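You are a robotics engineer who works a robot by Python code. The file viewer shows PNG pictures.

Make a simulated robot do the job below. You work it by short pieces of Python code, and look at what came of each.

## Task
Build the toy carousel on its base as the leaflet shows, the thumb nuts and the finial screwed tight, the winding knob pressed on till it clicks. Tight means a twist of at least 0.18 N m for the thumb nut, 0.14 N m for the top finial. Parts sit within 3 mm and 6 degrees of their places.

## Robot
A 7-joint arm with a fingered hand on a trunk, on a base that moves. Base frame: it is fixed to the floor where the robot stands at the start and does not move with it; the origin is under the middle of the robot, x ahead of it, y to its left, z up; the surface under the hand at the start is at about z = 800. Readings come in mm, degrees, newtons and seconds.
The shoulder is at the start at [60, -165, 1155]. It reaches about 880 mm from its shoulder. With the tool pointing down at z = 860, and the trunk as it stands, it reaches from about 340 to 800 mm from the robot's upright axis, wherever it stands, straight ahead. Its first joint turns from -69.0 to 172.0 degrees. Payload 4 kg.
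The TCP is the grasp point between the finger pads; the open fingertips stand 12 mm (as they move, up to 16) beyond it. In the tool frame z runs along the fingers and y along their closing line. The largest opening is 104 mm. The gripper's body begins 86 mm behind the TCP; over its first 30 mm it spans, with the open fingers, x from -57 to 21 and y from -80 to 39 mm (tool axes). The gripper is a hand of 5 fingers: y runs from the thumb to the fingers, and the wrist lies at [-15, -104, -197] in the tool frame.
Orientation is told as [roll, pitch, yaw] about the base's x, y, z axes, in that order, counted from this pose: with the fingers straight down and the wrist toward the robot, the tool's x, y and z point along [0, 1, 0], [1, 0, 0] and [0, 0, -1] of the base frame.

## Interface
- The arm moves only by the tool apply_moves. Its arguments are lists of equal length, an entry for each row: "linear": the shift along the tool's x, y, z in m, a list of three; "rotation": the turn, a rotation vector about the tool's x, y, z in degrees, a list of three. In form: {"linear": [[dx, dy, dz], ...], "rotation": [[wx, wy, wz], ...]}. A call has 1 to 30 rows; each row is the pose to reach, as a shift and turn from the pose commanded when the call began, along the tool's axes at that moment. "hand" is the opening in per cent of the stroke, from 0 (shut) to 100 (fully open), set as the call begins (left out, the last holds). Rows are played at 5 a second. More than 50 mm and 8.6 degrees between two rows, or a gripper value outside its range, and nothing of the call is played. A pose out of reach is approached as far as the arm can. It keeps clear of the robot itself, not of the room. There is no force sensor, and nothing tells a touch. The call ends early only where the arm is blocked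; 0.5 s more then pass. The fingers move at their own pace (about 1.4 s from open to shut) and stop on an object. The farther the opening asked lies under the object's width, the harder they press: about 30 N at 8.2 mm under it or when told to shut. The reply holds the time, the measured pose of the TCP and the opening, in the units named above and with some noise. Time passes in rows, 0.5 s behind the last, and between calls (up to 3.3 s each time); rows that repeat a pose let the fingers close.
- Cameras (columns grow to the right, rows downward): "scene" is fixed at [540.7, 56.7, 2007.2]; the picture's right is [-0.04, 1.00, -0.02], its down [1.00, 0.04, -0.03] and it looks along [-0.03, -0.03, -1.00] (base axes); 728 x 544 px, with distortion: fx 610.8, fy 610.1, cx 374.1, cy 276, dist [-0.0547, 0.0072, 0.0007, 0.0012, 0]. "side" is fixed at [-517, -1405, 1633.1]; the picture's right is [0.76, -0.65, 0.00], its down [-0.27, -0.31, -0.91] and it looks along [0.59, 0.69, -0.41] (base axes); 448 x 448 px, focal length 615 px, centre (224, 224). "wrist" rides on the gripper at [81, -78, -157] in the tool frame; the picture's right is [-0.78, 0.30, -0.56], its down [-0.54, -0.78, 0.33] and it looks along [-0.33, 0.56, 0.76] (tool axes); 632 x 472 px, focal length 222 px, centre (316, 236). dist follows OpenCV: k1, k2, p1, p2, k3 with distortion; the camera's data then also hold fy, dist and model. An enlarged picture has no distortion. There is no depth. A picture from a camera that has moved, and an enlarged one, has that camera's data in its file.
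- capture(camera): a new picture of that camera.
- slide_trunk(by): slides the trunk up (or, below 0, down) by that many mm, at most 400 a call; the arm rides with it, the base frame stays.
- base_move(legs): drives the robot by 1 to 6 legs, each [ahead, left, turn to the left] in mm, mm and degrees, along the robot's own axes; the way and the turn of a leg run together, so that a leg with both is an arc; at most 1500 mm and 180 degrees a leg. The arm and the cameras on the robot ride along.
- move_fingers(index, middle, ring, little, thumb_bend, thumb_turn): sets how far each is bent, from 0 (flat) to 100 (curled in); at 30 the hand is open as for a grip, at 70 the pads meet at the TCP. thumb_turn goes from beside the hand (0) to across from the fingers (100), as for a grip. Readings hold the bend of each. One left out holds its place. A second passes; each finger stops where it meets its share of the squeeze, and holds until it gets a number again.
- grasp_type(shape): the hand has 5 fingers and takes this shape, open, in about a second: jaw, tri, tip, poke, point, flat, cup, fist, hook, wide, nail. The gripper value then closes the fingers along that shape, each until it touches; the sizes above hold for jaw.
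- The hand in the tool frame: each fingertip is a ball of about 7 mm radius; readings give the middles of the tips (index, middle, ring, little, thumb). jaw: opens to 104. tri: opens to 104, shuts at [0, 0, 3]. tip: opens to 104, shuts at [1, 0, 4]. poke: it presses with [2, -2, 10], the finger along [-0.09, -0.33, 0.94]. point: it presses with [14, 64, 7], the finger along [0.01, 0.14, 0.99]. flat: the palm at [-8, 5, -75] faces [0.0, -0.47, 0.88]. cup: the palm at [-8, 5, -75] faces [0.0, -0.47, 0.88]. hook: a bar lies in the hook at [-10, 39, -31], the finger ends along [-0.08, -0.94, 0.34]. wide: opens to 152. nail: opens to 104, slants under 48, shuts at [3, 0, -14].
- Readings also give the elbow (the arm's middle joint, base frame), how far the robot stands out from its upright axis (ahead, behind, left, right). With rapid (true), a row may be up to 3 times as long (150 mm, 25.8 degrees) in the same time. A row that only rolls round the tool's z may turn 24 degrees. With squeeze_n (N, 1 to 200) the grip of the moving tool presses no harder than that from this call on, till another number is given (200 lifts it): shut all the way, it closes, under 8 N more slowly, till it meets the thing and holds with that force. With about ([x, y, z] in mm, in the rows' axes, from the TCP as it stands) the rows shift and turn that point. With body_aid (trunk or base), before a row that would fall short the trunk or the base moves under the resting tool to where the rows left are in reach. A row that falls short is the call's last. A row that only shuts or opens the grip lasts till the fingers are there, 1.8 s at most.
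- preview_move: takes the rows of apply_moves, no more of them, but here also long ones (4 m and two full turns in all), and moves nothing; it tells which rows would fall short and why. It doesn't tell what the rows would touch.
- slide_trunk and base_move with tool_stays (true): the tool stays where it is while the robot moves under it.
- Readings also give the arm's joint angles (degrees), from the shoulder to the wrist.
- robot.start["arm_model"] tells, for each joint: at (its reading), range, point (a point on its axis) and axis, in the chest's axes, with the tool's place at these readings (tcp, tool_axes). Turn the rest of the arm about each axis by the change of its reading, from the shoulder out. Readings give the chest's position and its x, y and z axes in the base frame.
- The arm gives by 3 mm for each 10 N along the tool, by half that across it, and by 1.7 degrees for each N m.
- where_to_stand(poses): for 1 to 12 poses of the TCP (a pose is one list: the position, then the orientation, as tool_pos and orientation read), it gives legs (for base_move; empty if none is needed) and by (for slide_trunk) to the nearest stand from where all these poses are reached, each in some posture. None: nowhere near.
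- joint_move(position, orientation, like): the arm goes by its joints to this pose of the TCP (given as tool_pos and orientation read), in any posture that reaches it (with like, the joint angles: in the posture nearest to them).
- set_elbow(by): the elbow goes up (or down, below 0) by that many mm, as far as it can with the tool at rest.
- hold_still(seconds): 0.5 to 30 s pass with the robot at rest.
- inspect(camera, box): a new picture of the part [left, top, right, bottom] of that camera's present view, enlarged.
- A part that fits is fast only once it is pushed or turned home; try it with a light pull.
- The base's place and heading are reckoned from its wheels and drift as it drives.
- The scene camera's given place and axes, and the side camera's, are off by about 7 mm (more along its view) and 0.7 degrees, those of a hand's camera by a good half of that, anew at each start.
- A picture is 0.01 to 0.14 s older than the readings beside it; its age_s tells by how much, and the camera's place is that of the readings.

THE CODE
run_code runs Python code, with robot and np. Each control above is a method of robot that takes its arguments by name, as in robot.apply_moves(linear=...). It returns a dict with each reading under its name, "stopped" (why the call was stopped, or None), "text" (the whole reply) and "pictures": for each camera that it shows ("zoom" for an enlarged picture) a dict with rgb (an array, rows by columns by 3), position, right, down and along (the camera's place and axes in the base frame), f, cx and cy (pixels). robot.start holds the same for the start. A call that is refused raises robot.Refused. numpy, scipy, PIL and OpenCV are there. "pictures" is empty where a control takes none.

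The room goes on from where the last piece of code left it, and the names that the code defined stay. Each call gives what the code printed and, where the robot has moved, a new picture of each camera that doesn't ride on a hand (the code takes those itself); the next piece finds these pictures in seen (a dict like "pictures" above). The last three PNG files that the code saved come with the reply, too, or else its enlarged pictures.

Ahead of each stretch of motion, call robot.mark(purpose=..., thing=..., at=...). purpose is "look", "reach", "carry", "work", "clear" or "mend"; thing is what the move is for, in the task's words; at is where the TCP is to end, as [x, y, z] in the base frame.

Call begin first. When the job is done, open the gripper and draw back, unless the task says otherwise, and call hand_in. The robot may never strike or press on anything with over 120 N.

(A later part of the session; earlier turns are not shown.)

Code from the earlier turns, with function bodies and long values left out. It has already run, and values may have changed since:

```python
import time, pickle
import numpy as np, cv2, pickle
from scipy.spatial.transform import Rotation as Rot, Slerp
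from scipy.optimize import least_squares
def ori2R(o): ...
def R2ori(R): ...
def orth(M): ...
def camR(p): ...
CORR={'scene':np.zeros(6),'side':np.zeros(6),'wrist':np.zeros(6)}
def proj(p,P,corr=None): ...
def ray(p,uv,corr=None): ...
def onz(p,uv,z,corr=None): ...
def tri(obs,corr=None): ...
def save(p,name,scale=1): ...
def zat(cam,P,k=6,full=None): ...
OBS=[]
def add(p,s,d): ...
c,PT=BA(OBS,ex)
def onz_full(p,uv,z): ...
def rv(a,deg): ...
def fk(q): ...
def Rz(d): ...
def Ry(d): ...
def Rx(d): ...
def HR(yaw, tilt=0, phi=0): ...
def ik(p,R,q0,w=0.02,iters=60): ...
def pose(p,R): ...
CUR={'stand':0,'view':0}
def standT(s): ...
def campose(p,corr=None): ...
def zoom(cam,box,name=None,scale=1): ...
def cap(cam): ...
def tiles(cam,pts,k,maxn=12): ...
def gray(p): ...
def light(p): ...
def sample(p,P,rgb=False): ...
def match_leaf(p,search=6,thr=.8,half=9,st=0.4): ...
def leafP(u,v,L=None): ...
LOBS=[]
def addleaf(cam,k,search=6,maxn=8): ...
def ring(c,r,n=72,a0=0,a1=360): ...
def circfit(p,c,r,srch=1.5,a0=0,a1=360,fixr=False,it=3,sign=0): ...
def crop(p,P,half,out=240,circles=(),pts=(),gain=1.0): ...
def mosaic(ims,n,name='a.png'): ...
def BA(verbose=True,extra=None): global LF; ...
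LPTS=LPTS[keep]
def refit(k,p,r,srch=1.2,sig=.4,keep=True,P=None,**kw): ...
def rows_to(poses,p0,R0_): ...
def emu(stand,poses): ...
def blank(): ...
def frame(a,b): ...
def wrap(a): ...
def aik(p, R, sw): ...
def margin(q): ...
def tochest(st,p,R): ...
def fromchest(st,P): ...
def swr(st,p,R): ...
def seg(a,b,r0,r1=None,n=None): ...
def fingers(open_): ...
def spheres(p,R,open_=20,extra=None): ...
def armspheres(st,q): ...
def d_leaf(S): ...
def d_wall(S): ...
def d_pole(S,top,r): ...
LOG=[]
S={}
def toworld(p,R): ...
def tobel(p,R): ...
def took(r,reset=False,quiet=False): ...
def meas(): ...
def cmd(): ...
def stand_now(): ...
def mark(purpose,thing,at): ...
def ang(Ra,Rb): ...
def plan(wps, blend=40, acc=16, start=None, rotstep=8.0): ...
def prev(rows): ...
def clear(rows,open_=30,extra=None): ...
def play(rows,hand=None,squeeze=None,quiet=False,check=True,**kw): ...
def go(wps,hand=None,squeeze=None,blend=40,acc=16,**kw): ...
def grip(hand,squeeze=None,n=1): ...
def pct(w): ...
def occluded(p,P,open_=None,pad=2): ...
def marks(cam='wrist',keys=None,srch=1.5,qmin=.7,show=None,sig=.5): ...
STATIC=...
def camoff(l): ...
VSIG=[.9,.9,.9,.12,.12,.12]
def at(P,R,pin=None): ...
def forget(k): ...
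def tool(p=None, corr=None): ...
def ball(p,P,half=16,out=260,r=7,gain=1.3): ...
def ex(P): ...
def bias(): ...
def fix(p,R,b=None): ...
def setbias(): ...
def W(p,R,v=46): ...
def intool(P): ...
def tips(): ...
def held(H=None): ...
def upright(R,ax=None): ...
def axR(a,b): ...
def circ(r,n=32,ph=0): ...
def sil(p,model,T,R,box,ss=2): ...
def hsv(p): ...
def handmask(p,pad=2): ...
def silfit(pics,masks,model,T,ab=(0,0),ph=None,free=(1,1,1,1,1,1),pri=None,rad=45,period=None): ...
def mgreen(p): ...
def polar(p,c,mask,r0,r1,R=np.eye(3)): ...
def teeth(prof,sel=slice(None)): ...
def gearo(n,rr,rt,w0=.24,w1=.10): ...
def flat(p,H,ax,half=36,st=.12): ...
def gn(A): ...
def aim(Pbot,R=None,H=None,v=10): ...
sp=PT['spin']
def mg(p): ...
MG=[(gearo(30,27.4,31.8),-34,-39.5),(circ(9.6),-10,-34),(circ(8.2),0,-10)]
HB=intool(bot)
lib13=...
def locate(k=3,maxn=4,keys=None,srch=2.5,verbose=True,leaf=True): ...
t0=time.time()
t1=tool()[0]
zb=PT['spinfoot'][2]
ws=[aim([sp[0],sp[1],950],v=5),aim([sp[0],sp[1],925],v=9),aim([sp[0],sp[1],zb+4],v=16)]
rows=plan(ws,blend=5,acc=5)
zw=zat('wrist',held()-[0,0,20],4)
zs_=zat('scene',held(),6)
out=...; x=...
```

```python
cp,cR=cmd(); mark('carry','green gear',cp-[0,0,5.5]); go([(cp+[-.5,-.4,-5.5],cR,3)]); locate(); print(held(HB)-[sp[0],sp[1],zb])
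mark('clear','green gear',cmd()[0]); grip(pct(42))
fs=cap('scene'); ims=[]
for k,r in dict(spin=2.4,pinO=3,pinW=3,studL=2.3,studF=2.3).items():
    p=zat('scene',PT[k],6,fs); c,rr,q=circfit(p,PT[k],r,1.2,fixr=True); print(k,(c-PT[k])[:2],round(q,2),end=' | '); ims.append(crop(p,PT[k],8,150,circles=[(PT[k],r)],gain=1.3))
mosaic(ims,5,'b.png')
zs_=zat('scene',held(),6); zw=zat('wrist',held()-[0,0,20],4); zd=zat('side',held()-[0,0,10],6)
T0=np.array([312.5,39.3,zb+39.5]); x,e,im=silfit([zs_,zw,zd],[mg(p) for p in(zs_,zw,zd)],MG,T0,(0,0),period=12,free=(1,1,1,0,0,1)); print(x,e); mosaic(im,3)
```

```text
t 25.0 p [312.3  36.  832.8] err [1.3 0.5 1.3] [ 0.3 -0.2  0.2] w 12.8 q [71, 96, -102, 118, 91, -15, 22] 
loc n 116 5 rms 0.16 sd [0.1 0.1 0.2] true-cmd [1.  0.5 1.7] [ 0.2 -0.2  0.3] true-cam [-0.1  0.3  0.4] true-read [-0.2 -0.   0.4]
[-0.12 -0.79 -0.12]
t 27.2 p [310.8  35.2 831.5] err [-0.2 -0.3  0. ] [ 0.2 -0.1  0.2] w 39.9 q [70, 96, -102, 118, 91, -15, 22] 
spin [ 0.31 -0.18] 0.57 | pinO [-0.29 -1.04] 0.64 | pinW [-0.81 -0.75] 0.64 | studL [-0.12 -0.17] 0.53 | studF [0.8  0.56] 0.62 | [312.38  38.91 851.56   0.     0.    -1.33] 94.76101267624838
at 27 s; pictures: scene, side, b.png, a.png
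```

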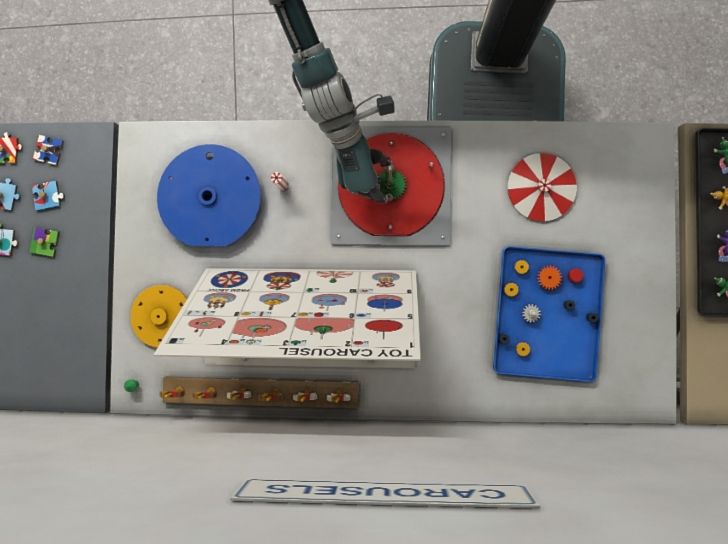

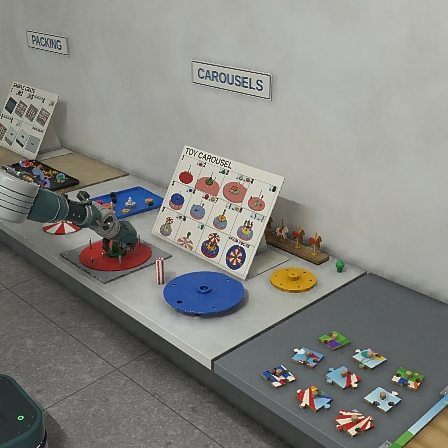

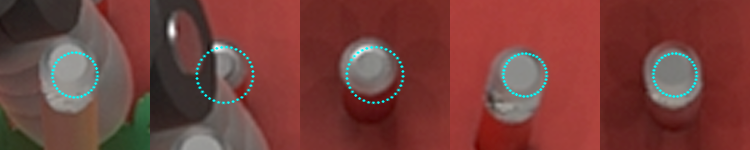

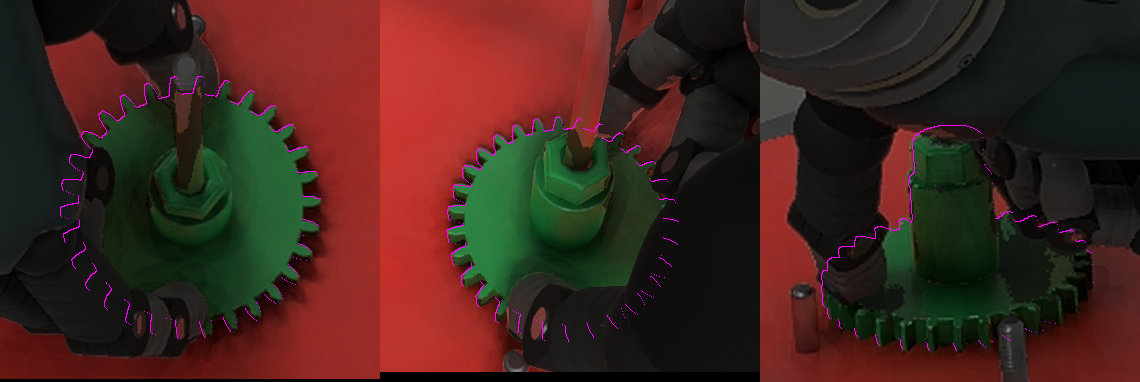

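```python
def pinfit(p,P,r=3.0,dz=1.4,srch=1.5,span=115):
    t,R=campose(p); d=P-t; a=np.degrees(np.arctan2(d[1],d[0])); q=dict(p); f=p['rgb'].astype(np.float32)+5
    g=(f[...,1]/f.max(2)*255).clip(0,255).astype(np.uint8); q['rgb']=np.dstack([g,g,g])
    c,rr,ql=circfit(q,P-[0,0,dz],r,srch,a0=a-span,a1=a+span,fixr=True,it=4,sign=-1); return c+[0,0,dz],ql
PH_G=-1.33
PT['greenC']=np.array([312.4,38.9,851.5])
# check the hand against spindle and green hub for the orange gear's placing
og=PT['pinO'].copy()
for yaw,tilt in[(-90,0),(-70,0),(-70,10),(-60,10),(-50,15),(-80,10)]:
    R=HR(yaw,tilt); p=at([og[0],og[1],821.5],R); X=spheres(p,R,52); print(yaw,tilt,round(d_pole(X,PT['spin'],3)),round(d_pole(X,PT['greenC'],10)),round(d_pole(X,np.array([312.4,38.9,817.5]),32)),round(d_pole(X,PT['studL'],3)),round(d_pole(X,PT['studR'],3)),swr(stand_now(),p,R))
o=PT['orange']
for yaw in(-70,-45,-20,0,20):
    R=HR(yaw,10); X=spheres(at(o-[0,0,2],R),R,66); print(yaw,[round(d_pole(X,PT[k],r)) for k,r in(('knob',14.5),('n1',13.5),('n2',13.5),('sp2',9),('white',18))])
Ro=HR(-20,10); S['bias']=(np.array([0,0,.5]),np.eye(3))
mark('clear','green gear',[313,30,1000]); cp,cR=cmd()
tgt=at(o+[0,0,28],Ro)
rows=plan([(cp+[0,-4,30],cR,20),([313,25,1012],cR),([400,200,1010],HR(-5,20)),([o[0]-5,o[1]-20,930],Ro),(tgt,Ro,25)],blend=[15,30,90,50]); print(len(rows),prev(rows),clear(rows,45))
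blank()
```

```text
-90 0 18 31 12 25 21 [100, 110]
-70 0 15 22 2 29 28 [90, 100, 110]
-70 10 28 24 2 33 25 [70, 80, 90, 100, 110]
-60 10 24 19 -3 39 30 []
-50 15 22 13 -8 47 27 []
-80 10 31 29 8 28 22 [90, 100, 110]
-70 [-8, 7, 14, 48, 27]
-45 [9, 6, 23, 55, 9]
-20 [26, 12, 16, 38, 3]
0 [39, 16, 13, 23, 14]
20 [34, 22, 20, 10, 3]
18 every row is in reach {'leaf': 135.0, 'wall': 234.0, 'spin': 15.0, 'low': 832.0}
at 27 s; pictures: scene, side, a.png
```

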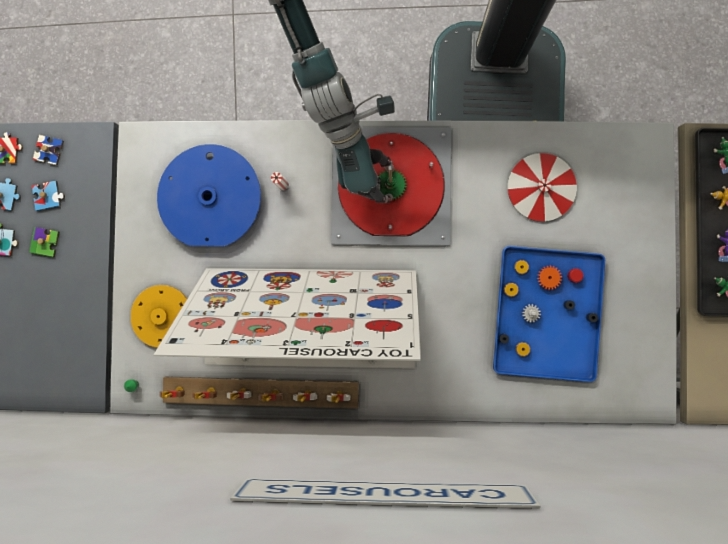

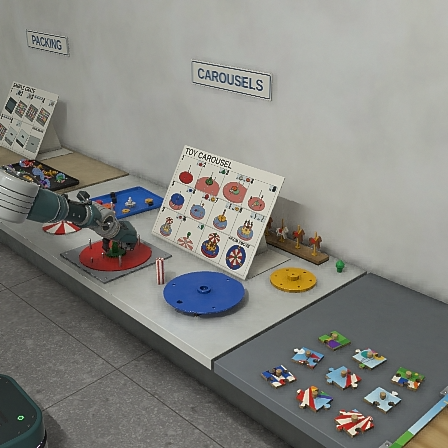

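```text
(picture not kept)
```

```python
o=PT['orange']; pw=zat('wrist',o,6); pd=zat('side',o,6); ps=zat('scene',o,6)
def morange(p):
    h,s,v=hsv(p); fg=((h<17)|(h>168))&(s>100); bg=(h>100)&(h<118)&(s>110)
    k=np.ones((3,3),np.uint8); edge=(cv2.dilate(fg.astype(np.uint8),k)>0)&(cv2.dilate(bg.astype(np.uint8),k)>0)&~fg&~bg; g=p['rgb'][...,0].astype(int)>p['rgb'][...,2]
    return fg|(edge&g),bg|(edge&~g)
MO=[(gearo(22,19.5,24),0,-6)]
x,e,im=silfit([ps],[morange(ps)],MO,o,period=360/22,free=(1,1,0,0,0,1),rad=30); print(x,e,o)
mosaic([crop(pw,o-[0,0,6],27,520,gain=1.8),crop(pd,o-[0,0,6],27,520,gain=1.8)],2)
```

```text
[479.49 357.98 820.07   0.     0.    -1.14] 6.543429388136411 [479.4  357.83 820.07]
at 27 s; pictures: a.png
```

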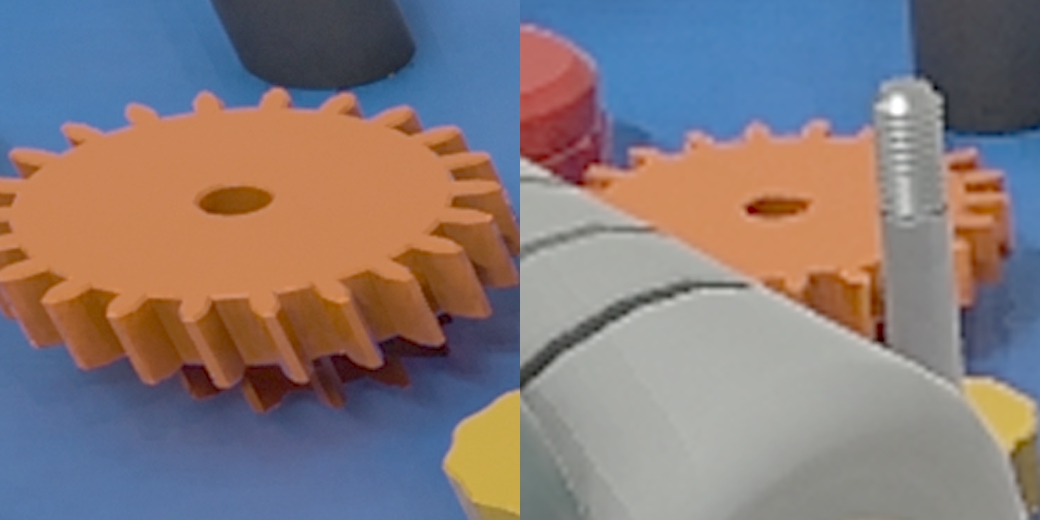

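```python
def uncrop(p,P,half,out,xy):
    t,R=campose(p); s=p['f']/((np.asarray(P,float)-t)@R)[2]; return proj(p,P)+(np.asarray(xy,float)-out/2)/(out/(2*half*s))
uv=uncrop(pw,o-[0,0,6],27,520,[(203,396),(260,411),(337,404),(405,385)]); oc=onz(pw,uncrop(pw,o-[0,0,6],27,520,(236,200)),o[2])
for dz in (13,13.5,14):
    Q=onz(pw,uv,o[2]-dz)-oc; print(dz,np.hypot(Q[:,0],Q[:,1]),np.degrees(np.arctan2(Q[:,1],Q[:,0]))%30)
Ro=HR(0,6); tgt=at(o+[0,0,24],Ro); cp,cR=cmd()
mark('clear','green gear',[313,25,1012])
rows=plan([(cp+[0,-4,30],cR,20),([313,25,1012],cR),([400,200,1010],HR(0,18)),([o[0]-5,o[1]-20,930],Ro),(tgt,Ro,25)],blend=[15,30,90,50]); print(len(rows),prev(rows),clear(rows,66))
mark('reach','orange gear',tgt)
play(rows,hand=pct(64),check=False); print(locate(),S['r']['fingertips']); save(zat('wrist',tool()[0]-[0,0,15],3),'a.png')
```

```text
13 [14.97 16.43 16.18 16.14] [ 4.94 27.66 21.87 15.88]
13.5 [14.33 15.53 15.17 15.23] [ 1.84 26.03 21.81 17.43]
14 [13.73 14.65 14.17 14.32] [28.46 24.19 21.75 19.18]
18 every row is in reach {'leaf': 127.0, 'wall': 225.0, 'spin': 15.0, 'low': 832.0}
t 32.0 p [479.5 357.6 847.6] err [ 0.1  0.6 -0.4] [0.2 0.1 0.2] w 64.5 q [76, 28, -92, 99, 41, -70, 82] 
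loc n 0 3 rms 0.50 sd [0.4 0.5 0.4] true-cmd [-0.2  0.3 -0.8] [0.2 0.1 0.1] true-cam [ 1.3 -0.8 -0.4] true-read [-0.3 -0.3 -0.4]
{'orange': ([-1.2, 0.6], 1.0), 'sp1': ([-0.9, 0.8], 1.0), 'sp2': ([-1.0, 0.8], 1.0)} [[-0.5, 39.3, 4.1], [-8.8, -3.8, -46.5], [-25.2, -7.5, -56.0], [-35.8, -7.7, -62.0], [-0.1, -39.5, 3.6]]
at 32 s; pictures: scene, side, a.png
```

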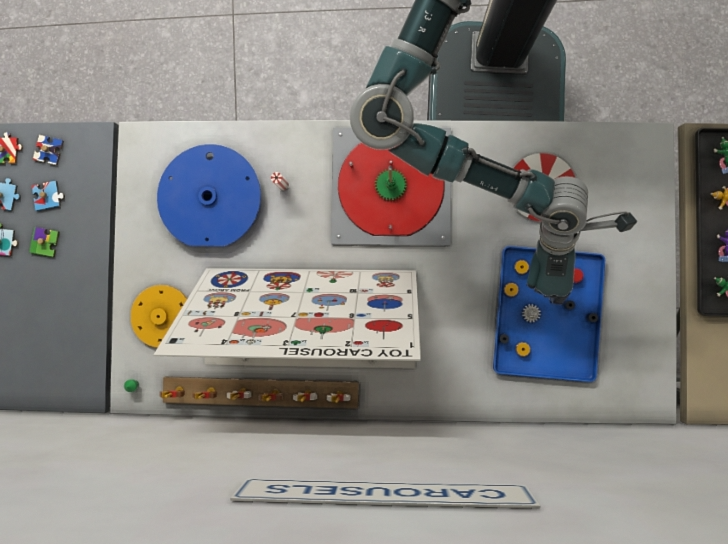

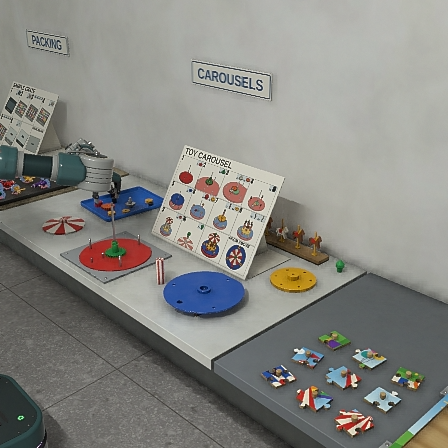

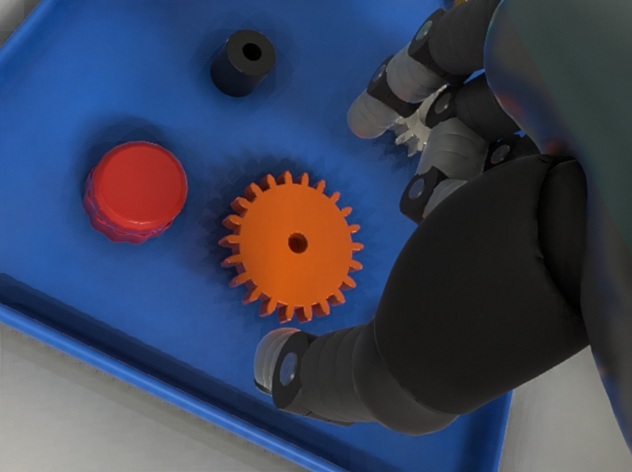

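```python
S['bias']=(np.array([-.1,.3,-.3]),np.eye(3)); PIN=np.array([0,0,3.8])
Ro=HR(7,6); o=PT['orange']; w=W(at(o-[0,0,2.8],Ro),Ro,9); mark('reach','orange gear',w[0])
go([w],acc=6); print(locate(leaf=False),tips()[[0,4]].mean(0)-o)
d=tips()[[0,4]].mean(0)-o
if abs(d[2]+2.8)<1.6 and np.hypot(*d[:2])<2.2: grip(0,10); print(S['r']['fingertips'])
zw=zat('wrist',o,4); save(zw,'a.png')
```

```text
t 33.2 p [479.8 356.1 820.8] err [ 0.3 -1.1 -0.5] [-0.1 -0.   0.1] w 64.5 q [74, 29, -93, 96, 40, -62, 76] 
loc n 0 3 rms 0.70 sd [0.3 0.4 0.4] true-cmd [ 1.5 -1.  -0.8] [-0.1 -0.1  0. ] true-cam [ 1.9 -0.1 -1. ] true-read [ 1.2  0.1 -0.3]
{'orange': ([-1.4, -0.2], 1.0), 'sp1': ([-1.0, 0.3], 1.0), 'sp2': ([-1.1, 0.1], 1.0)} [ 1.52 -1.56 -3.36]
t 35.1 p [479.9 356.1 820.9] err [ 0.4 -1.1 -0.4] [-0.1 -0.1 -0. ] w 38.3 q [74, 29, -93, 97, 40, -62, 76] 
[[0.2, 26.3, 4.0], [-8.6, -4.2, -52.6], [-25.1, -7.0, -60.8], [-36.1, -6.4, -67.5], [0.4, -29.1, 2.7]]
at 35 s; pictures: scene, side, a.png
```

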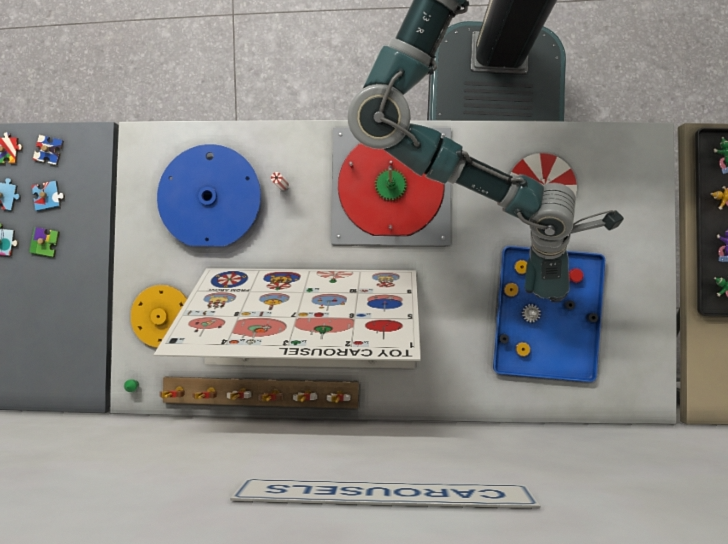

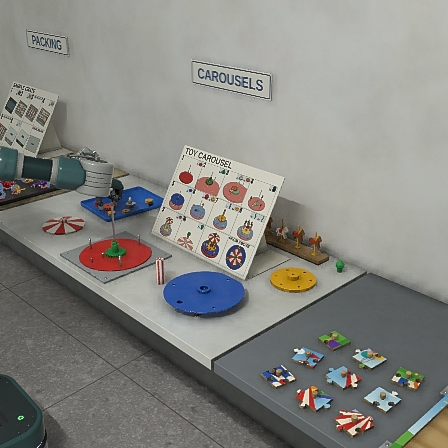

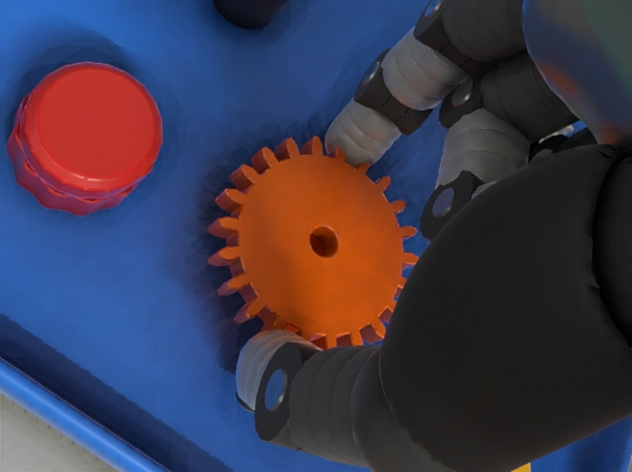

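```python
STATIC.pop('orange',None); locate(leaf=False,verbose=False)
c,rr,q=circfit(zw,o,3.34,2.5,fixr=True,it=4); print(c-o,q)
x,e,im=silfit([zw],[morange(zw)],MO,c,period=360/22,free=(1,1,0,0,0,1),rad=30); print(x,e)
HOLD=intool(c); AXT=tool()[1].T@[0,0,1.]; HB=HOLD-AXT*14.3; ZW0=zw; YAW0=R2ori(tool()[1])[2]; PH0=x[5]
fs=cap('scene'); ims=[]
for k in ['spin','pinO','pinW','studL','studF']:
    p=zat('scene',PT[k],6,fs); c,q=pinfit(p,PT[k],*((3,1.2) if 'pin' in k and k!='spin' else (2.9,2.0))); print(k,c,(c-PT[k])[:2],round(q,2)); ims.append(crop(p,c,8,150,circles=[(c-[0,0,1.4],3)],gain=1.3))
mosaic(ims,5)
```

```text
[ 1.   -1.78  0.  ] 1.0
[480.45 356.08 820.07   0.     0.    -0.89] 2.7941289026921923
spin [312.01  39.59 973.92] [-1.51 -0.78] 0.92
pinO [270.68  37.53 826.54] [-0.68 -0.79] 0.88
pinW [233.97  37.36 824.81] [0.82 0.6 ] 0.73
studL [272.85 117.53 844.49] [-0.48  1.12] 0.75
studF [398.61  42.87 844.92] [-0.62 -0.41] 0.67
at 35 s; pictures: a.png
```

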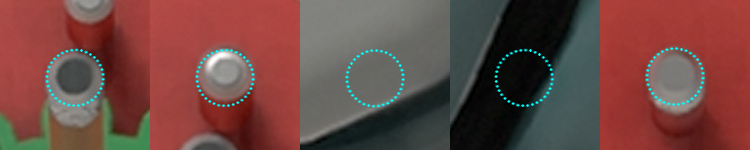

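```python
PINS={k:PT[k].copy() for k in ['spin','pinO','pinW','studL','studR','studF']}
for k in PINS: PINS[k][:2]+=[-.7,-.6]
PINS['spin'][:2]=[312.2,39.3]; PINS['pinO'][:2]=[270.7,37.5]
Rp=upright(Rz(-84.9)@tool()[1]); S['bias']=(np.array([0,0,.3]),np.eye(3))
w=aim(PINS['pinO']+[0,0,6],Rp,v=14); cp,cR=cmd()
rows=plan([(cp+[0,0,70],cR,25),([275,130,905],Rz(-70)@cR),(w[0]+[0,0,35],Rp,30),w],blend=[40,50,18]); print(len(rows),prev(rows),clear(rows,45,extra=np.array([[*HOLD,24]])))
mark('carry','orange gear',w[0]); play(rows,check=False); print(locate())
def lookpart(r=3.34,k=4,half=34,extra=()):
    zs=[zat('wrist',held(),k),zat('scene',held(),6),zat('side',held(),6)]; out=[]
    for p in zs:
        c,rr,q=circfit(p,held(),r,2.5,fixr=True,it=4); out.append(c); print(p['cam'],c,round(q,2))
    mosaic([crop(p,held(),half,360,circles=[(held(),r)]+list(extra),gain=1.3) for p in zs],3); return zs,out
print(held(),PINS['pinO']); zs,cs=lookpart(extra=[(held(),24)])
```

```text
18 every row is in reach {'leaf': 159.0, 'wall': 232.0, 'spin': 11.0, 'low': 809.0}
t 39.2 p [271.6  35.9 846.3] err [ 0.9 -1.2 -1.3] [0.1 0.  0. ] w 39.5 q [78, 70, -102, 136, 45, -106, 148] 
loc n 44 1 rms 0.24 sd [0.3 0.2 0.2] true-cmd [ 1.3 -0.7 -1.4] [ 0.  -0.2  0. ] true-cam [ 1.3  0.4 -0.2] true-read [ 0.4  0.4 -0.1]
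{'col': ([0.1, -0.7], 0.9), 'dL': ([-1.1, -2.5], 0.54), 'dF': ([0.4, -0.9], 0.62)}
[271.97  36.76 845.18] [270.7   37.5  826.54]
wrist [272.15  36.35 845.18] 0.9
scene [272.29  36.44 845.18] 0.83
side [273.21  37.76 845.18] 0.47
at 39 s; pictures: scene, side, a.png
```

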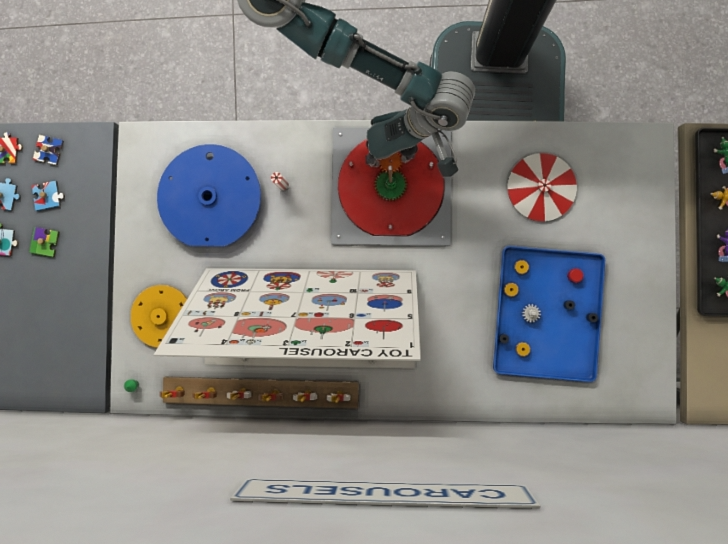

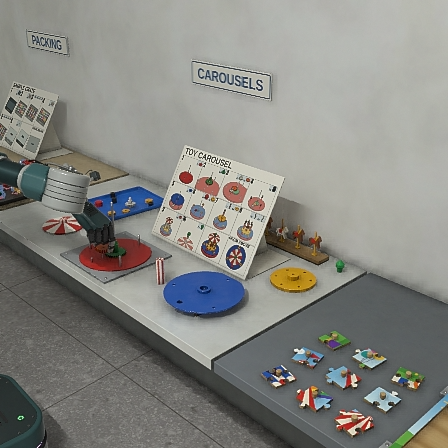

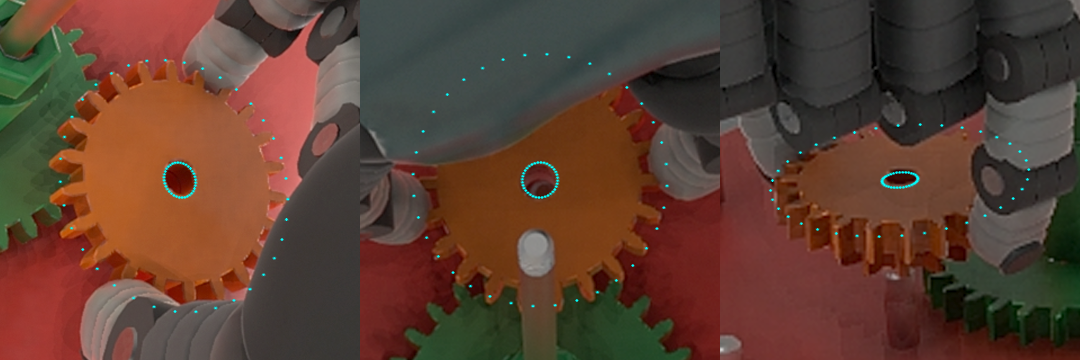

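```python
def two(p,fg,bg,score):
    k=np.ones((3,3),np.uint8); edge=(cv2.dilate(fg.astype(np.uint8),k)>0)&(cv2.dilate(bg.astype(np.uint8),k)>0)&~fg&~bg
    return fg|(edge&score),bg|(edge&~score)
def morange2(p):
    f=cv2.GaussianBlur(p['rgb'],(0,0),.6).astype(float)+1; r,g,b=f.transpose(2,0,1); sc=(g-b)/r
    fg=(sc>.13)&(r>g*1.35); bg=((sc<.05)&(r>g*1.5))|((g>r*1.15)&(g>b*1.15))
    return two(p,fg,bg,(sc>.09)&(r>g))
MO=[(gearo(22,19.5,24),0,-6.3)]
x,e,im=silfit(zs,[morange2(p) for p in zs],MO,held(),period=360/22,rad=32,pri=lambda x:(x[:2]-[272.2,36.4])*10); print(x,e)
mosaic(im,3)
```

```text
[272.24  36.35 844.89   2.96   1.08  -4.63] 187.70640627408713
at 39 s; pictures: a.png
```

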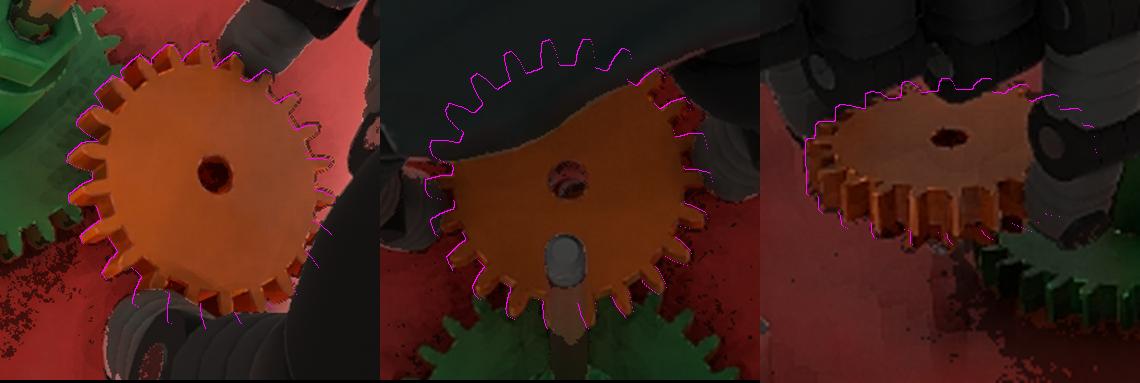

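```python
def compare(p0,p1,H,ax,half=28,name='a.png'):
    A,e1,e2=flat(p0,H,ax,half,half/190); B,_,_=flat(p1,H,ax,half,half/190)
    def ed(A):
        g=cv2.GaussianBlur(A.astype(np.float32),(0,0),1); m=np.sqrt((cv2.Sobel(g,-1,1,0)**2+cv2.Sobel(g,-1,0,1)**2).sum(2)); return (m/np.percentile(m,98)).clip(0,1)
    a,b=ed(A),ed(B); mosaic([A,B,(np.stack([a,b,b],-1)*255).astype(np.uint8)],3,name); print('right',tool()[1]@e1,'down',tool()[1]@e2,'mm/px',half/190)
compare(ZW0,zs[0],HOLD,AXT)
```

```text
right [-0.98 -0.21 -0.  ] down [ 0.21 -0.98 -0.  ] mm/px 0.14736842105263157
at 39 s; pictures: a.png
```

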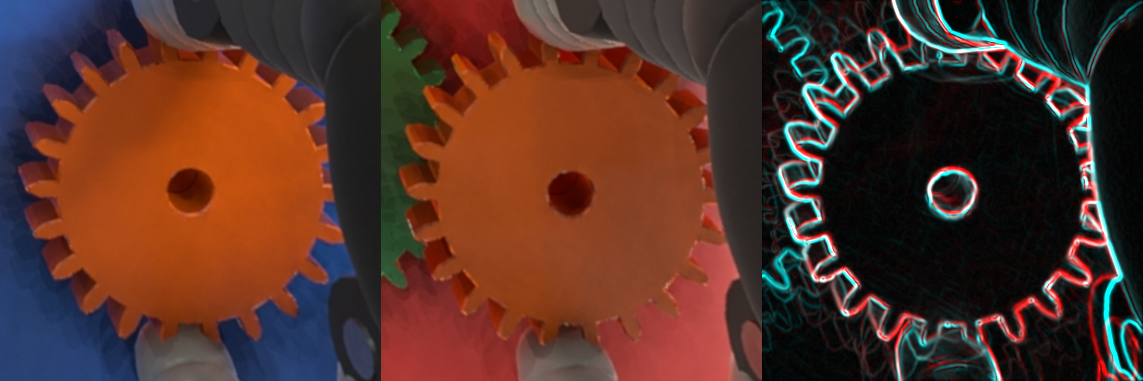

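```python
def sethold(top,h,ax=(0,0,1.)):
    global HOLD,HB,AXT
    HOLD=intool(top); AXT=tool()[1].T@np.array(ax,float); HB=HOLD-AXT*h
sethold(np.array([272.2,36.4,845.1]),14.3); setbias(); pn=PINS['pinO']
ws=[aim(pn+[0,0,1.5],v=3),aim(pn+[0,0,-4.5],v=3)]; mark('carry','orange gear',ws[-1][0]); go(ws,blend=1); locate(); print(held(HB)-pn)
zs,cs=lookpart(extra=[(held(),24)])
```

```text
t 40.3 p [268.1  36.2 839. ] err [-1.1 -2.   0.2] [-0. -0.  0.] w 40.0 q [76, 70, -103, 136, 44, -105, 149] 
loc n 40 1 rms 0.31 sd [0.3 0.2 0.2] true-cmd [ 0.1 -1.  -0.7] [ 0.  -0.2 -0. ] true-cam [ 0.7  1.8 -0.1] true-read [ 1.3  1.  -0.8]
[-1.14 -0.22 -3.79]
wrist [269.45  37.04 837.05] 0.88
scene [269.64  37.16 837.05] 0.91
side [270.39  38.84 837.05] 0.57
at 40 s; pictures: scene, side, a.png
```

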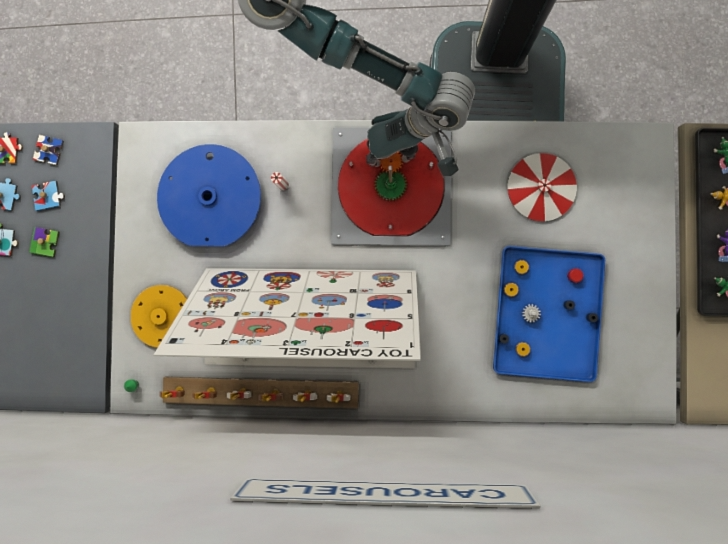

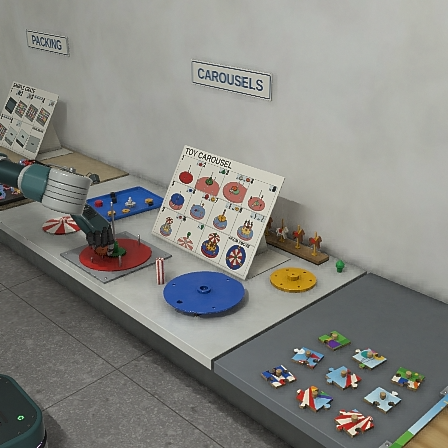

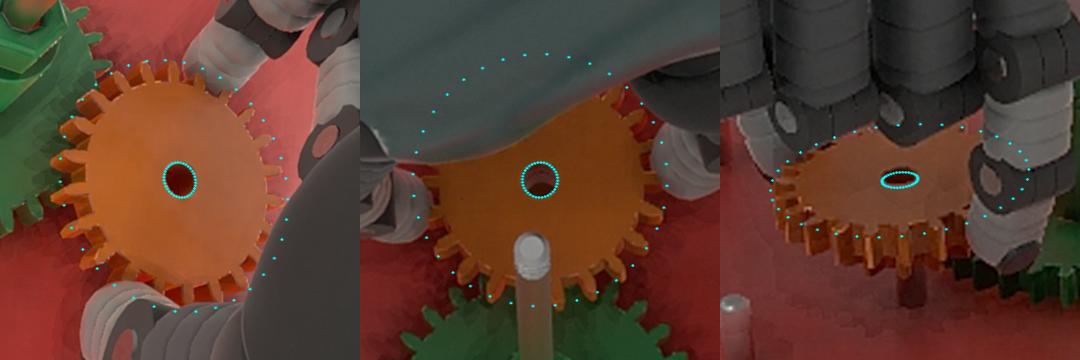

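```python
S['bias']=(np.array([.4,-.9,-.7]),np.eye(3))
w=aim([pn[0],pn[1],811.6],v=3); mark('carry','orange gear',w[0]); go([w]); locate(); print(held(HB)-[pn[0],pn[1],811.8])
zs,cs=lookpart(extra=[(held(),24)]); print(tri([(p,proj(p,c)) for p,c in zip(zs[:2],cs)]))
```

```text
t 41.6 p [269.3  37.1 826.6] err [-0.8 -1.2 -1.1] [0.  0.2 0. ] w 40.4 q [75, 69, -104, 135, 42, -104, 150] 
loc n 32 1 rms 0.39 sd [0.4 0.2 0.2] true-cmd [ 0.3 -0.4 -1.1] [0. 0. 0.] true-cam [ 1.   0.6 -0.5] true-read [1.1 0.9 0.1]
[-0.13  0.53 -0.57]
wrist [270.5   37.87 825.53] 0.51
scene [270.06  38.27 825.53] 0.67
side [270.4   39.08 825.53] 0.51
[270.46  38.27 826.29]
at 42 s; pictures: scene, side, a.png
```

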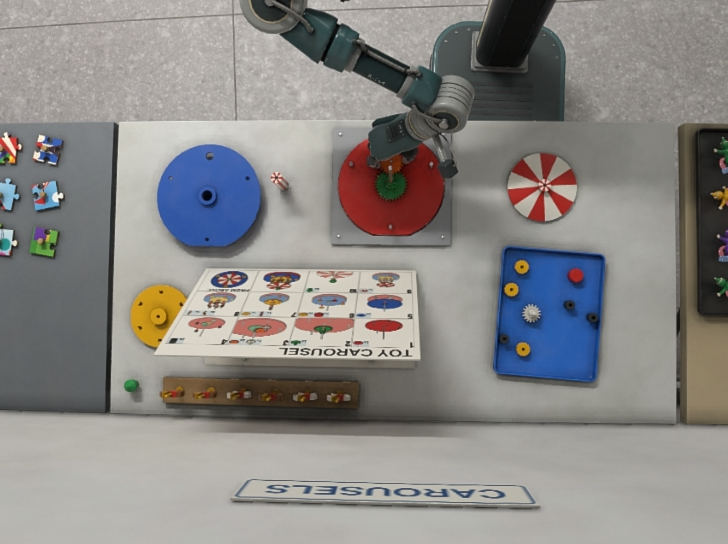

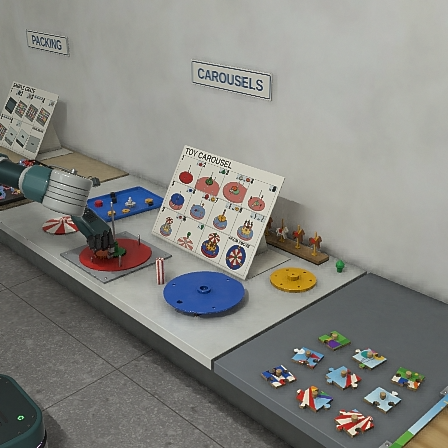

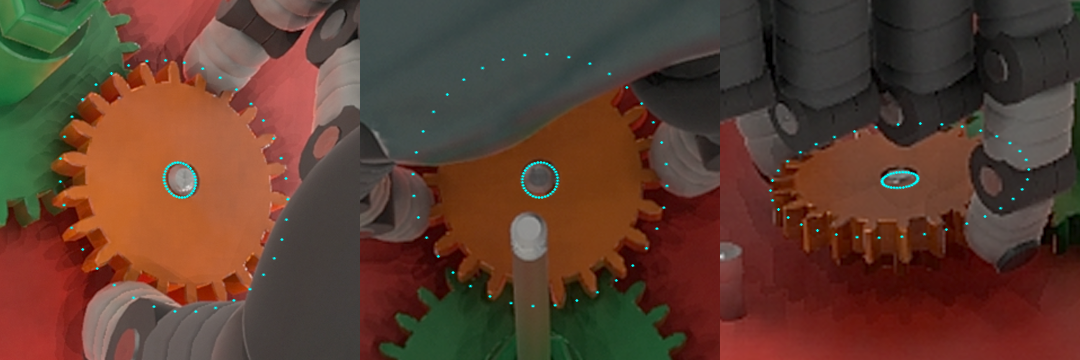

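```python
mark('clear','orange gear',cmd()[0]+[0,0,60]); grip(pct(58))
wh=PT['white']; print(wh)
Rw=HR(15,5); tgt=at([wh[0],wh[1],858],Rw); cp,cR=cmd()
rows=plan([(cp+[0,0,55],cR,22),([280,135,905],Rz(15)@cR),([wh[0]-40,wh[1]-25,915],Rw),(tgt,Rw,25)],blend=[25,50,40]); print(len(rows),prev(rows),clear(rows,58))
mark('reach','white gear',tgt); play(rows,check=False); print(locate())
def mwhite(p):
    h,s,v=hsv(p); hm=handmask(p,1); fg=(s<85)&(v>70)&~hm; bg=(s>140)&~hm
    return two(p,fg,bg,s<112)
MW=[(gearo(16,13.6,18.2),-21.5,-27.5),(circ(7),-9.5,-21.5),(circ(4),-.5,-9.5)]
zw=zat('wrist',wh-[0,0,15],5); x,e,im=silfit([zw],[mwhite(zw)],MW,wh,period=22.5,free=(1,1,0,0,0,1),rad=32); print(x,e); XW=x
ps=zat('scene',PINS['pinO'],6); x,e,im2=silfit([ps],[morange2(ps)],MO,np.array([270.4,38,826.2]),period=360/22,free=(1,1,0,0,0,1),rad=32); print(x,e); XO=x
c,q=pinfit(ps,PINS['pinW'],3,1.2); print(c,q)
mosaic(im+im2+[crop(ps,PINS['pinO'],62,380,circles=[(c,3)])],3)
```

```text
t 43.1 p [269.6  37.3 826.8] err [-0.5 -1.  -0.9] [0.  0.2 0. ] w 60.0 q [75, 69, -103, 135, 42, -104, 150] 
[550.63 325.32 841.34]
19 every row is in reach {'leaf': 121.0, 'wall': 160.0, 'spin': 8.0, 'low': 829.0}
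t 47.3 p [550.2 324.9 860.6] err [-0.5 -0.1 -1.2] [-0.   0.1 -0. ] w 60.5 q [85, 29, -99, 83, 60, -49, 54] 
loc n 0 4 rms 0.43 sd [0.4 0.4 0.2] true-cmd [ 0.  -1.4 -0.3] [-0.1  0.1 -0.1] true-cam [-0.1 -0.8 -0.6] true-read [ 0.5 -1.3  0.9]
{'sp1': ([0.2, 1.1], 1.0), 'sp2': ([0.2, 0.8], 1.0), 'n1': ([0.2, 0.5], 1.0), 'n2': ([0.4, 0.4], 1.0)}
[551.14 325.57 841.34   0.     0.    -3.87] 5.8003083304695515
[272.03  38.86 826.2    0.     0.     7.32] 110.04592546169003
[232.99  35.36 824.81] 0.7
at 47 s; pictures: scene, side, a.png
```

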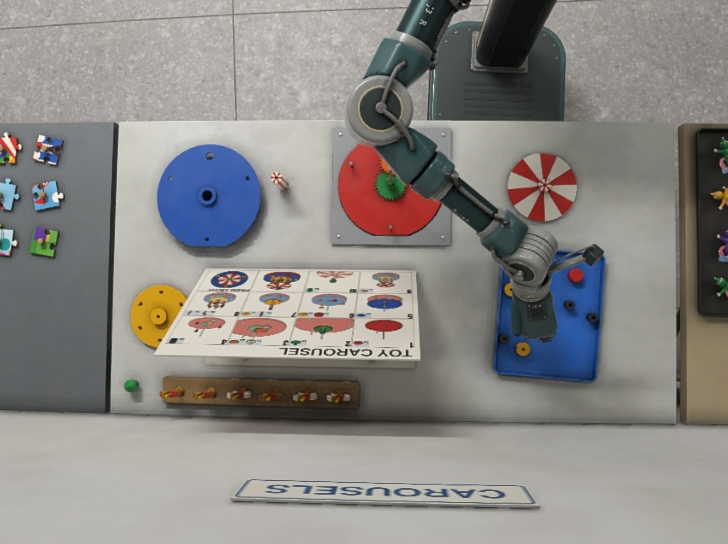

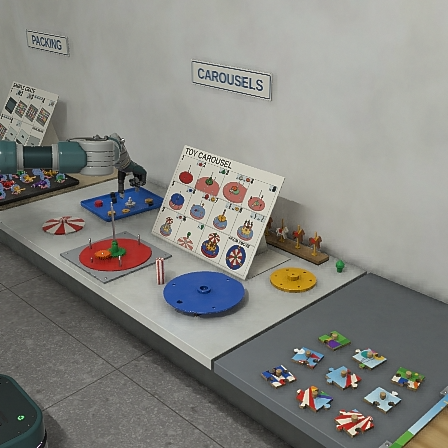

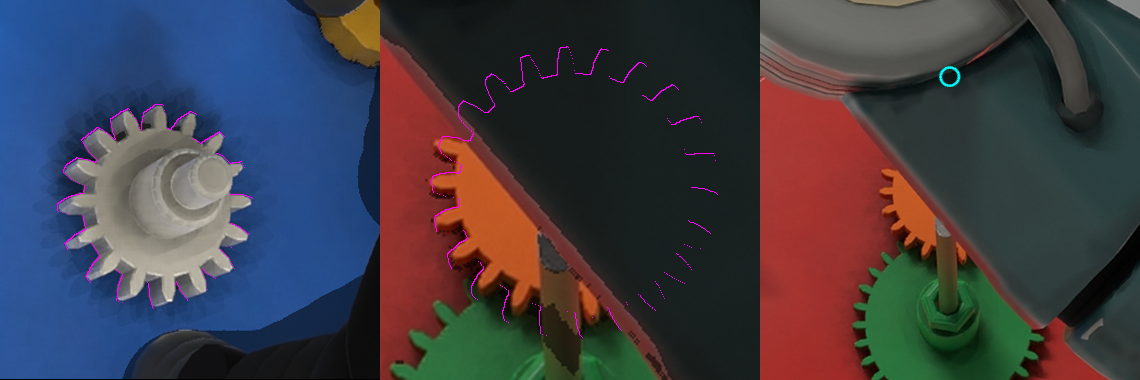

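```python
wh=XW[:3].copy(); S['bias']=(np.array([0,-.7,-.4]),np.eye(3)); PIN=np.array([0,0,3.6])
w=W(at([wh[0],wh[1],828.8],Rw),Rw,8); mark('reach','white gear',w[0])
go([w],hand=pct(32),acc=5); print(locate(leaf=False)); d=tips()[[0,4]].mean(0)-[wh[0],wh[1],828.8]; print(d)
if abs(d[2])<1.8 and np.hypot(*d[:2])<2.2: grip(0,8); print(S['r']['fingertips']); locate(leaf=False,verbose=False)
zw=zat('wrist',wh-[0,0,15],5); x,e,im=silfit([zw],[mwhite(zw)],MW,wh,ph=-3.9,free=(1,1,0,0,0,1),rad=32); print(x,e)
ct=circfit(zw,x[:3],3.4,1.5,fixr=True); print(ct)
mosaic(im+[crop(zw,wh-[0,0,12],26,380,circles=[(ct[0],3.4)]),crop(zat('side',wh,6),wh-[0,0,12],30,380,circles=[(ct[0],3.4)])],3)
```

```text
t 48.8 p [551.9 324.6 833.6] err [ 0.7 -1.4  0.8] [-0.  0. -0.] w 30.8 q [83, 28, -100, 81, 58, -46, 56] 
loc n 0 4 rms 0.58 sd [0.4 0.4 0.2] true-cmd [ 1.1 -1.7  1.2] [-0. -0. -0.] true-cam [ 0.2 -1.4 -1.1] true-read [ 0.4 -0.3  0.3]
{'sp1': ([0.4, 2.0], 1.0), 'sp2': ([0.2, 1.6], 1.0), 'n1': ([-0.2, 1.0], 1.0), 'n2': ([0.1, 0.8], 1.0)}
[ 1.21 -1.23  1.36]
t 50.1 p [552.2 326.5 832.8] err [1.  0.5 0. ] [-0.  0. -0.] w 9.9 q [83, 28, -100, 81, 58, -46, 56] 
[[0.7, 9.6, 3.8], [-9.5, -3.6, -49.5], [-25.2, -6.8, -57.2], [-36.2, -8.4, -64.0], [-0.2, -15.2, 2.9]]
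[550.85 325.6  841.34   0.     0.    -5.93] 2.6623883397655734
(array([550.6 , 325.03, 841.34]), 3.4, 0.573170731707317)
at 50 s; pictures: scene, side, a.png
```

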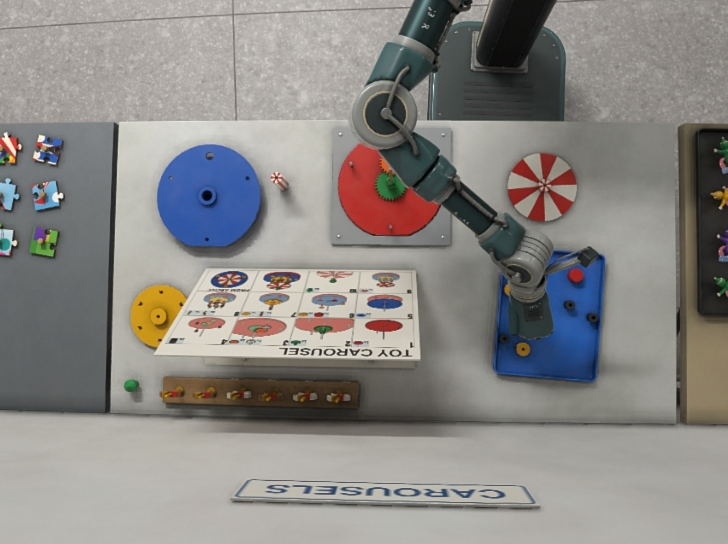

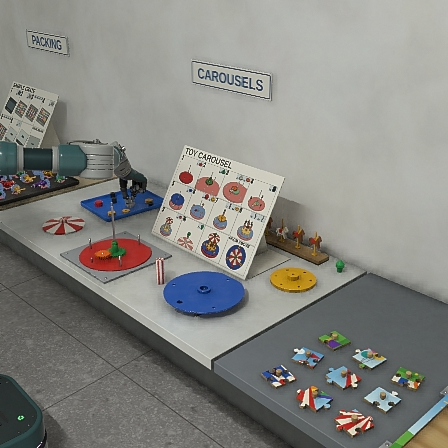

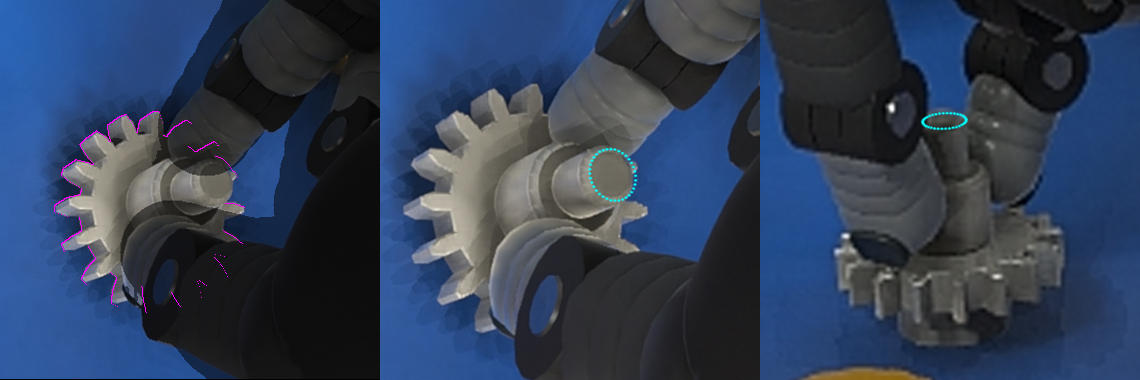

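```python
BA(); 
x,e,im=silfit([zw],[mwhite(zw)],MW,wh,ph=-5.9,free=(1,1,0,0,0,1),rad=32); wh=x[:3]; print(x,PT['white'],PT['spin'],PT['pinO'])
sethold(wh,35.5); ZW0=zw; RW0=tool()[1]; PHW=x[5]
PINS['pinW'][:2]=[232.3,36.1]
Rp=upright(Rz(5)@tool()[1]); S['bias']=(np.zeros(3),np.eye(3))
w=aim(PINS['pinW']+[0,0,9],Rp,v=14); cp,cR=cmd()
rows=plan([(cp+[0,0,70],cR,25),([250,190,925],Rp),(w[0]+[-5,10,50],Rp,34),w],blend=[40,70,22]); print(len(rows),prev(rows),clear(rows,14,extra=np.array([[*(HOLD-AXT*24),19]])))
mark('carry','white gear',w[0]); play(rows,check=False); print(locate())
zw=zat('wrist',held()-[0,0,15],5); x,e,im=silfit([zw],[mwhite(zw)],MW,held(),ph=PHW+5,free=(1,1,0,0,0,1),rad=32); print(x,e,held())
zo=zat('wrist',(PINS['pinO']+PINS['pinW'])/2,3.5); zd=zat('side',PINS['pinW'],6); zs_=zat('scene',PINS['pinW'],6)
mosaic([crop(p,PINS['pinW']+[15,0,10],48,380,circles=[(PINS['pinW'],3),(PINS['pinO'],3),(held(HB),9)],gain=1.3) for p in(zo,zs_,zd)],3)
```

```text
rms 0.37 it 3
scene [ 5.55 -2.55 -5.46  0.56 -0.67 -0.81]
side [-2.43 -1.71  8.    0.32  0.24  0.02]
wrist [ 2.43  0.85  1.38 -0.03 -0.58 -0.08]
('stand', 1) [-1.67  5.39 -0.06 -0.04  0.    0.3 ]
[549.01 326.13 841.34   0.     0.    -6.  ] [549.22 325.65 840.66] [312.31  40.3  973.69] [269.92  38.23 826.36]
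19 would fall short: row 11, 12, 13 (row 11: joint 4 at its end (1 is at the shoulder); short by 33.0 mm and 0.0 degrees; another posture of the arm reaches the last pose; with body_aid the robot looks for a place from which the rows are in reach) {'leaf': 143.0, 'wall': 168.0, 'spin': 23.0, 'low': 810.0}
t 52.8 p [280.5 189.6 919.2] err [ 46.2 154.2  58. ] [0.2 0.2 0. ] w 10.3 q [90, 77, -101, 144, 54, -58, 60] 
loc n 69 6 rms 0.37 sd [0.2 0.3 0.4] true-cmd [ 43.7 154.3  57.9] [ 0.1  0.2 -0.1] true-cam [-0.2 -1.1 -0.4] true-read [-1.6 -0.2 -0. ]
{'sp1': ([-0.4, 0.1], 1.0), 'sp2': ([-0.4, 0.1], 1.0), 'sp3': ([-0.2, 0.1], 0.98), 'n1': ([-0.3, 0.1], 1.0), 'n2': ([-0.2, 0.1], 0.99), 'n3': ([-0.3, 0.2], 0.93)}
[267.29 204.86 927.17   0.     0.     4.66] 1049.715799249493 [276.06 190.37 927.17]
at 53 s; pictures: scene, side, a.png
```

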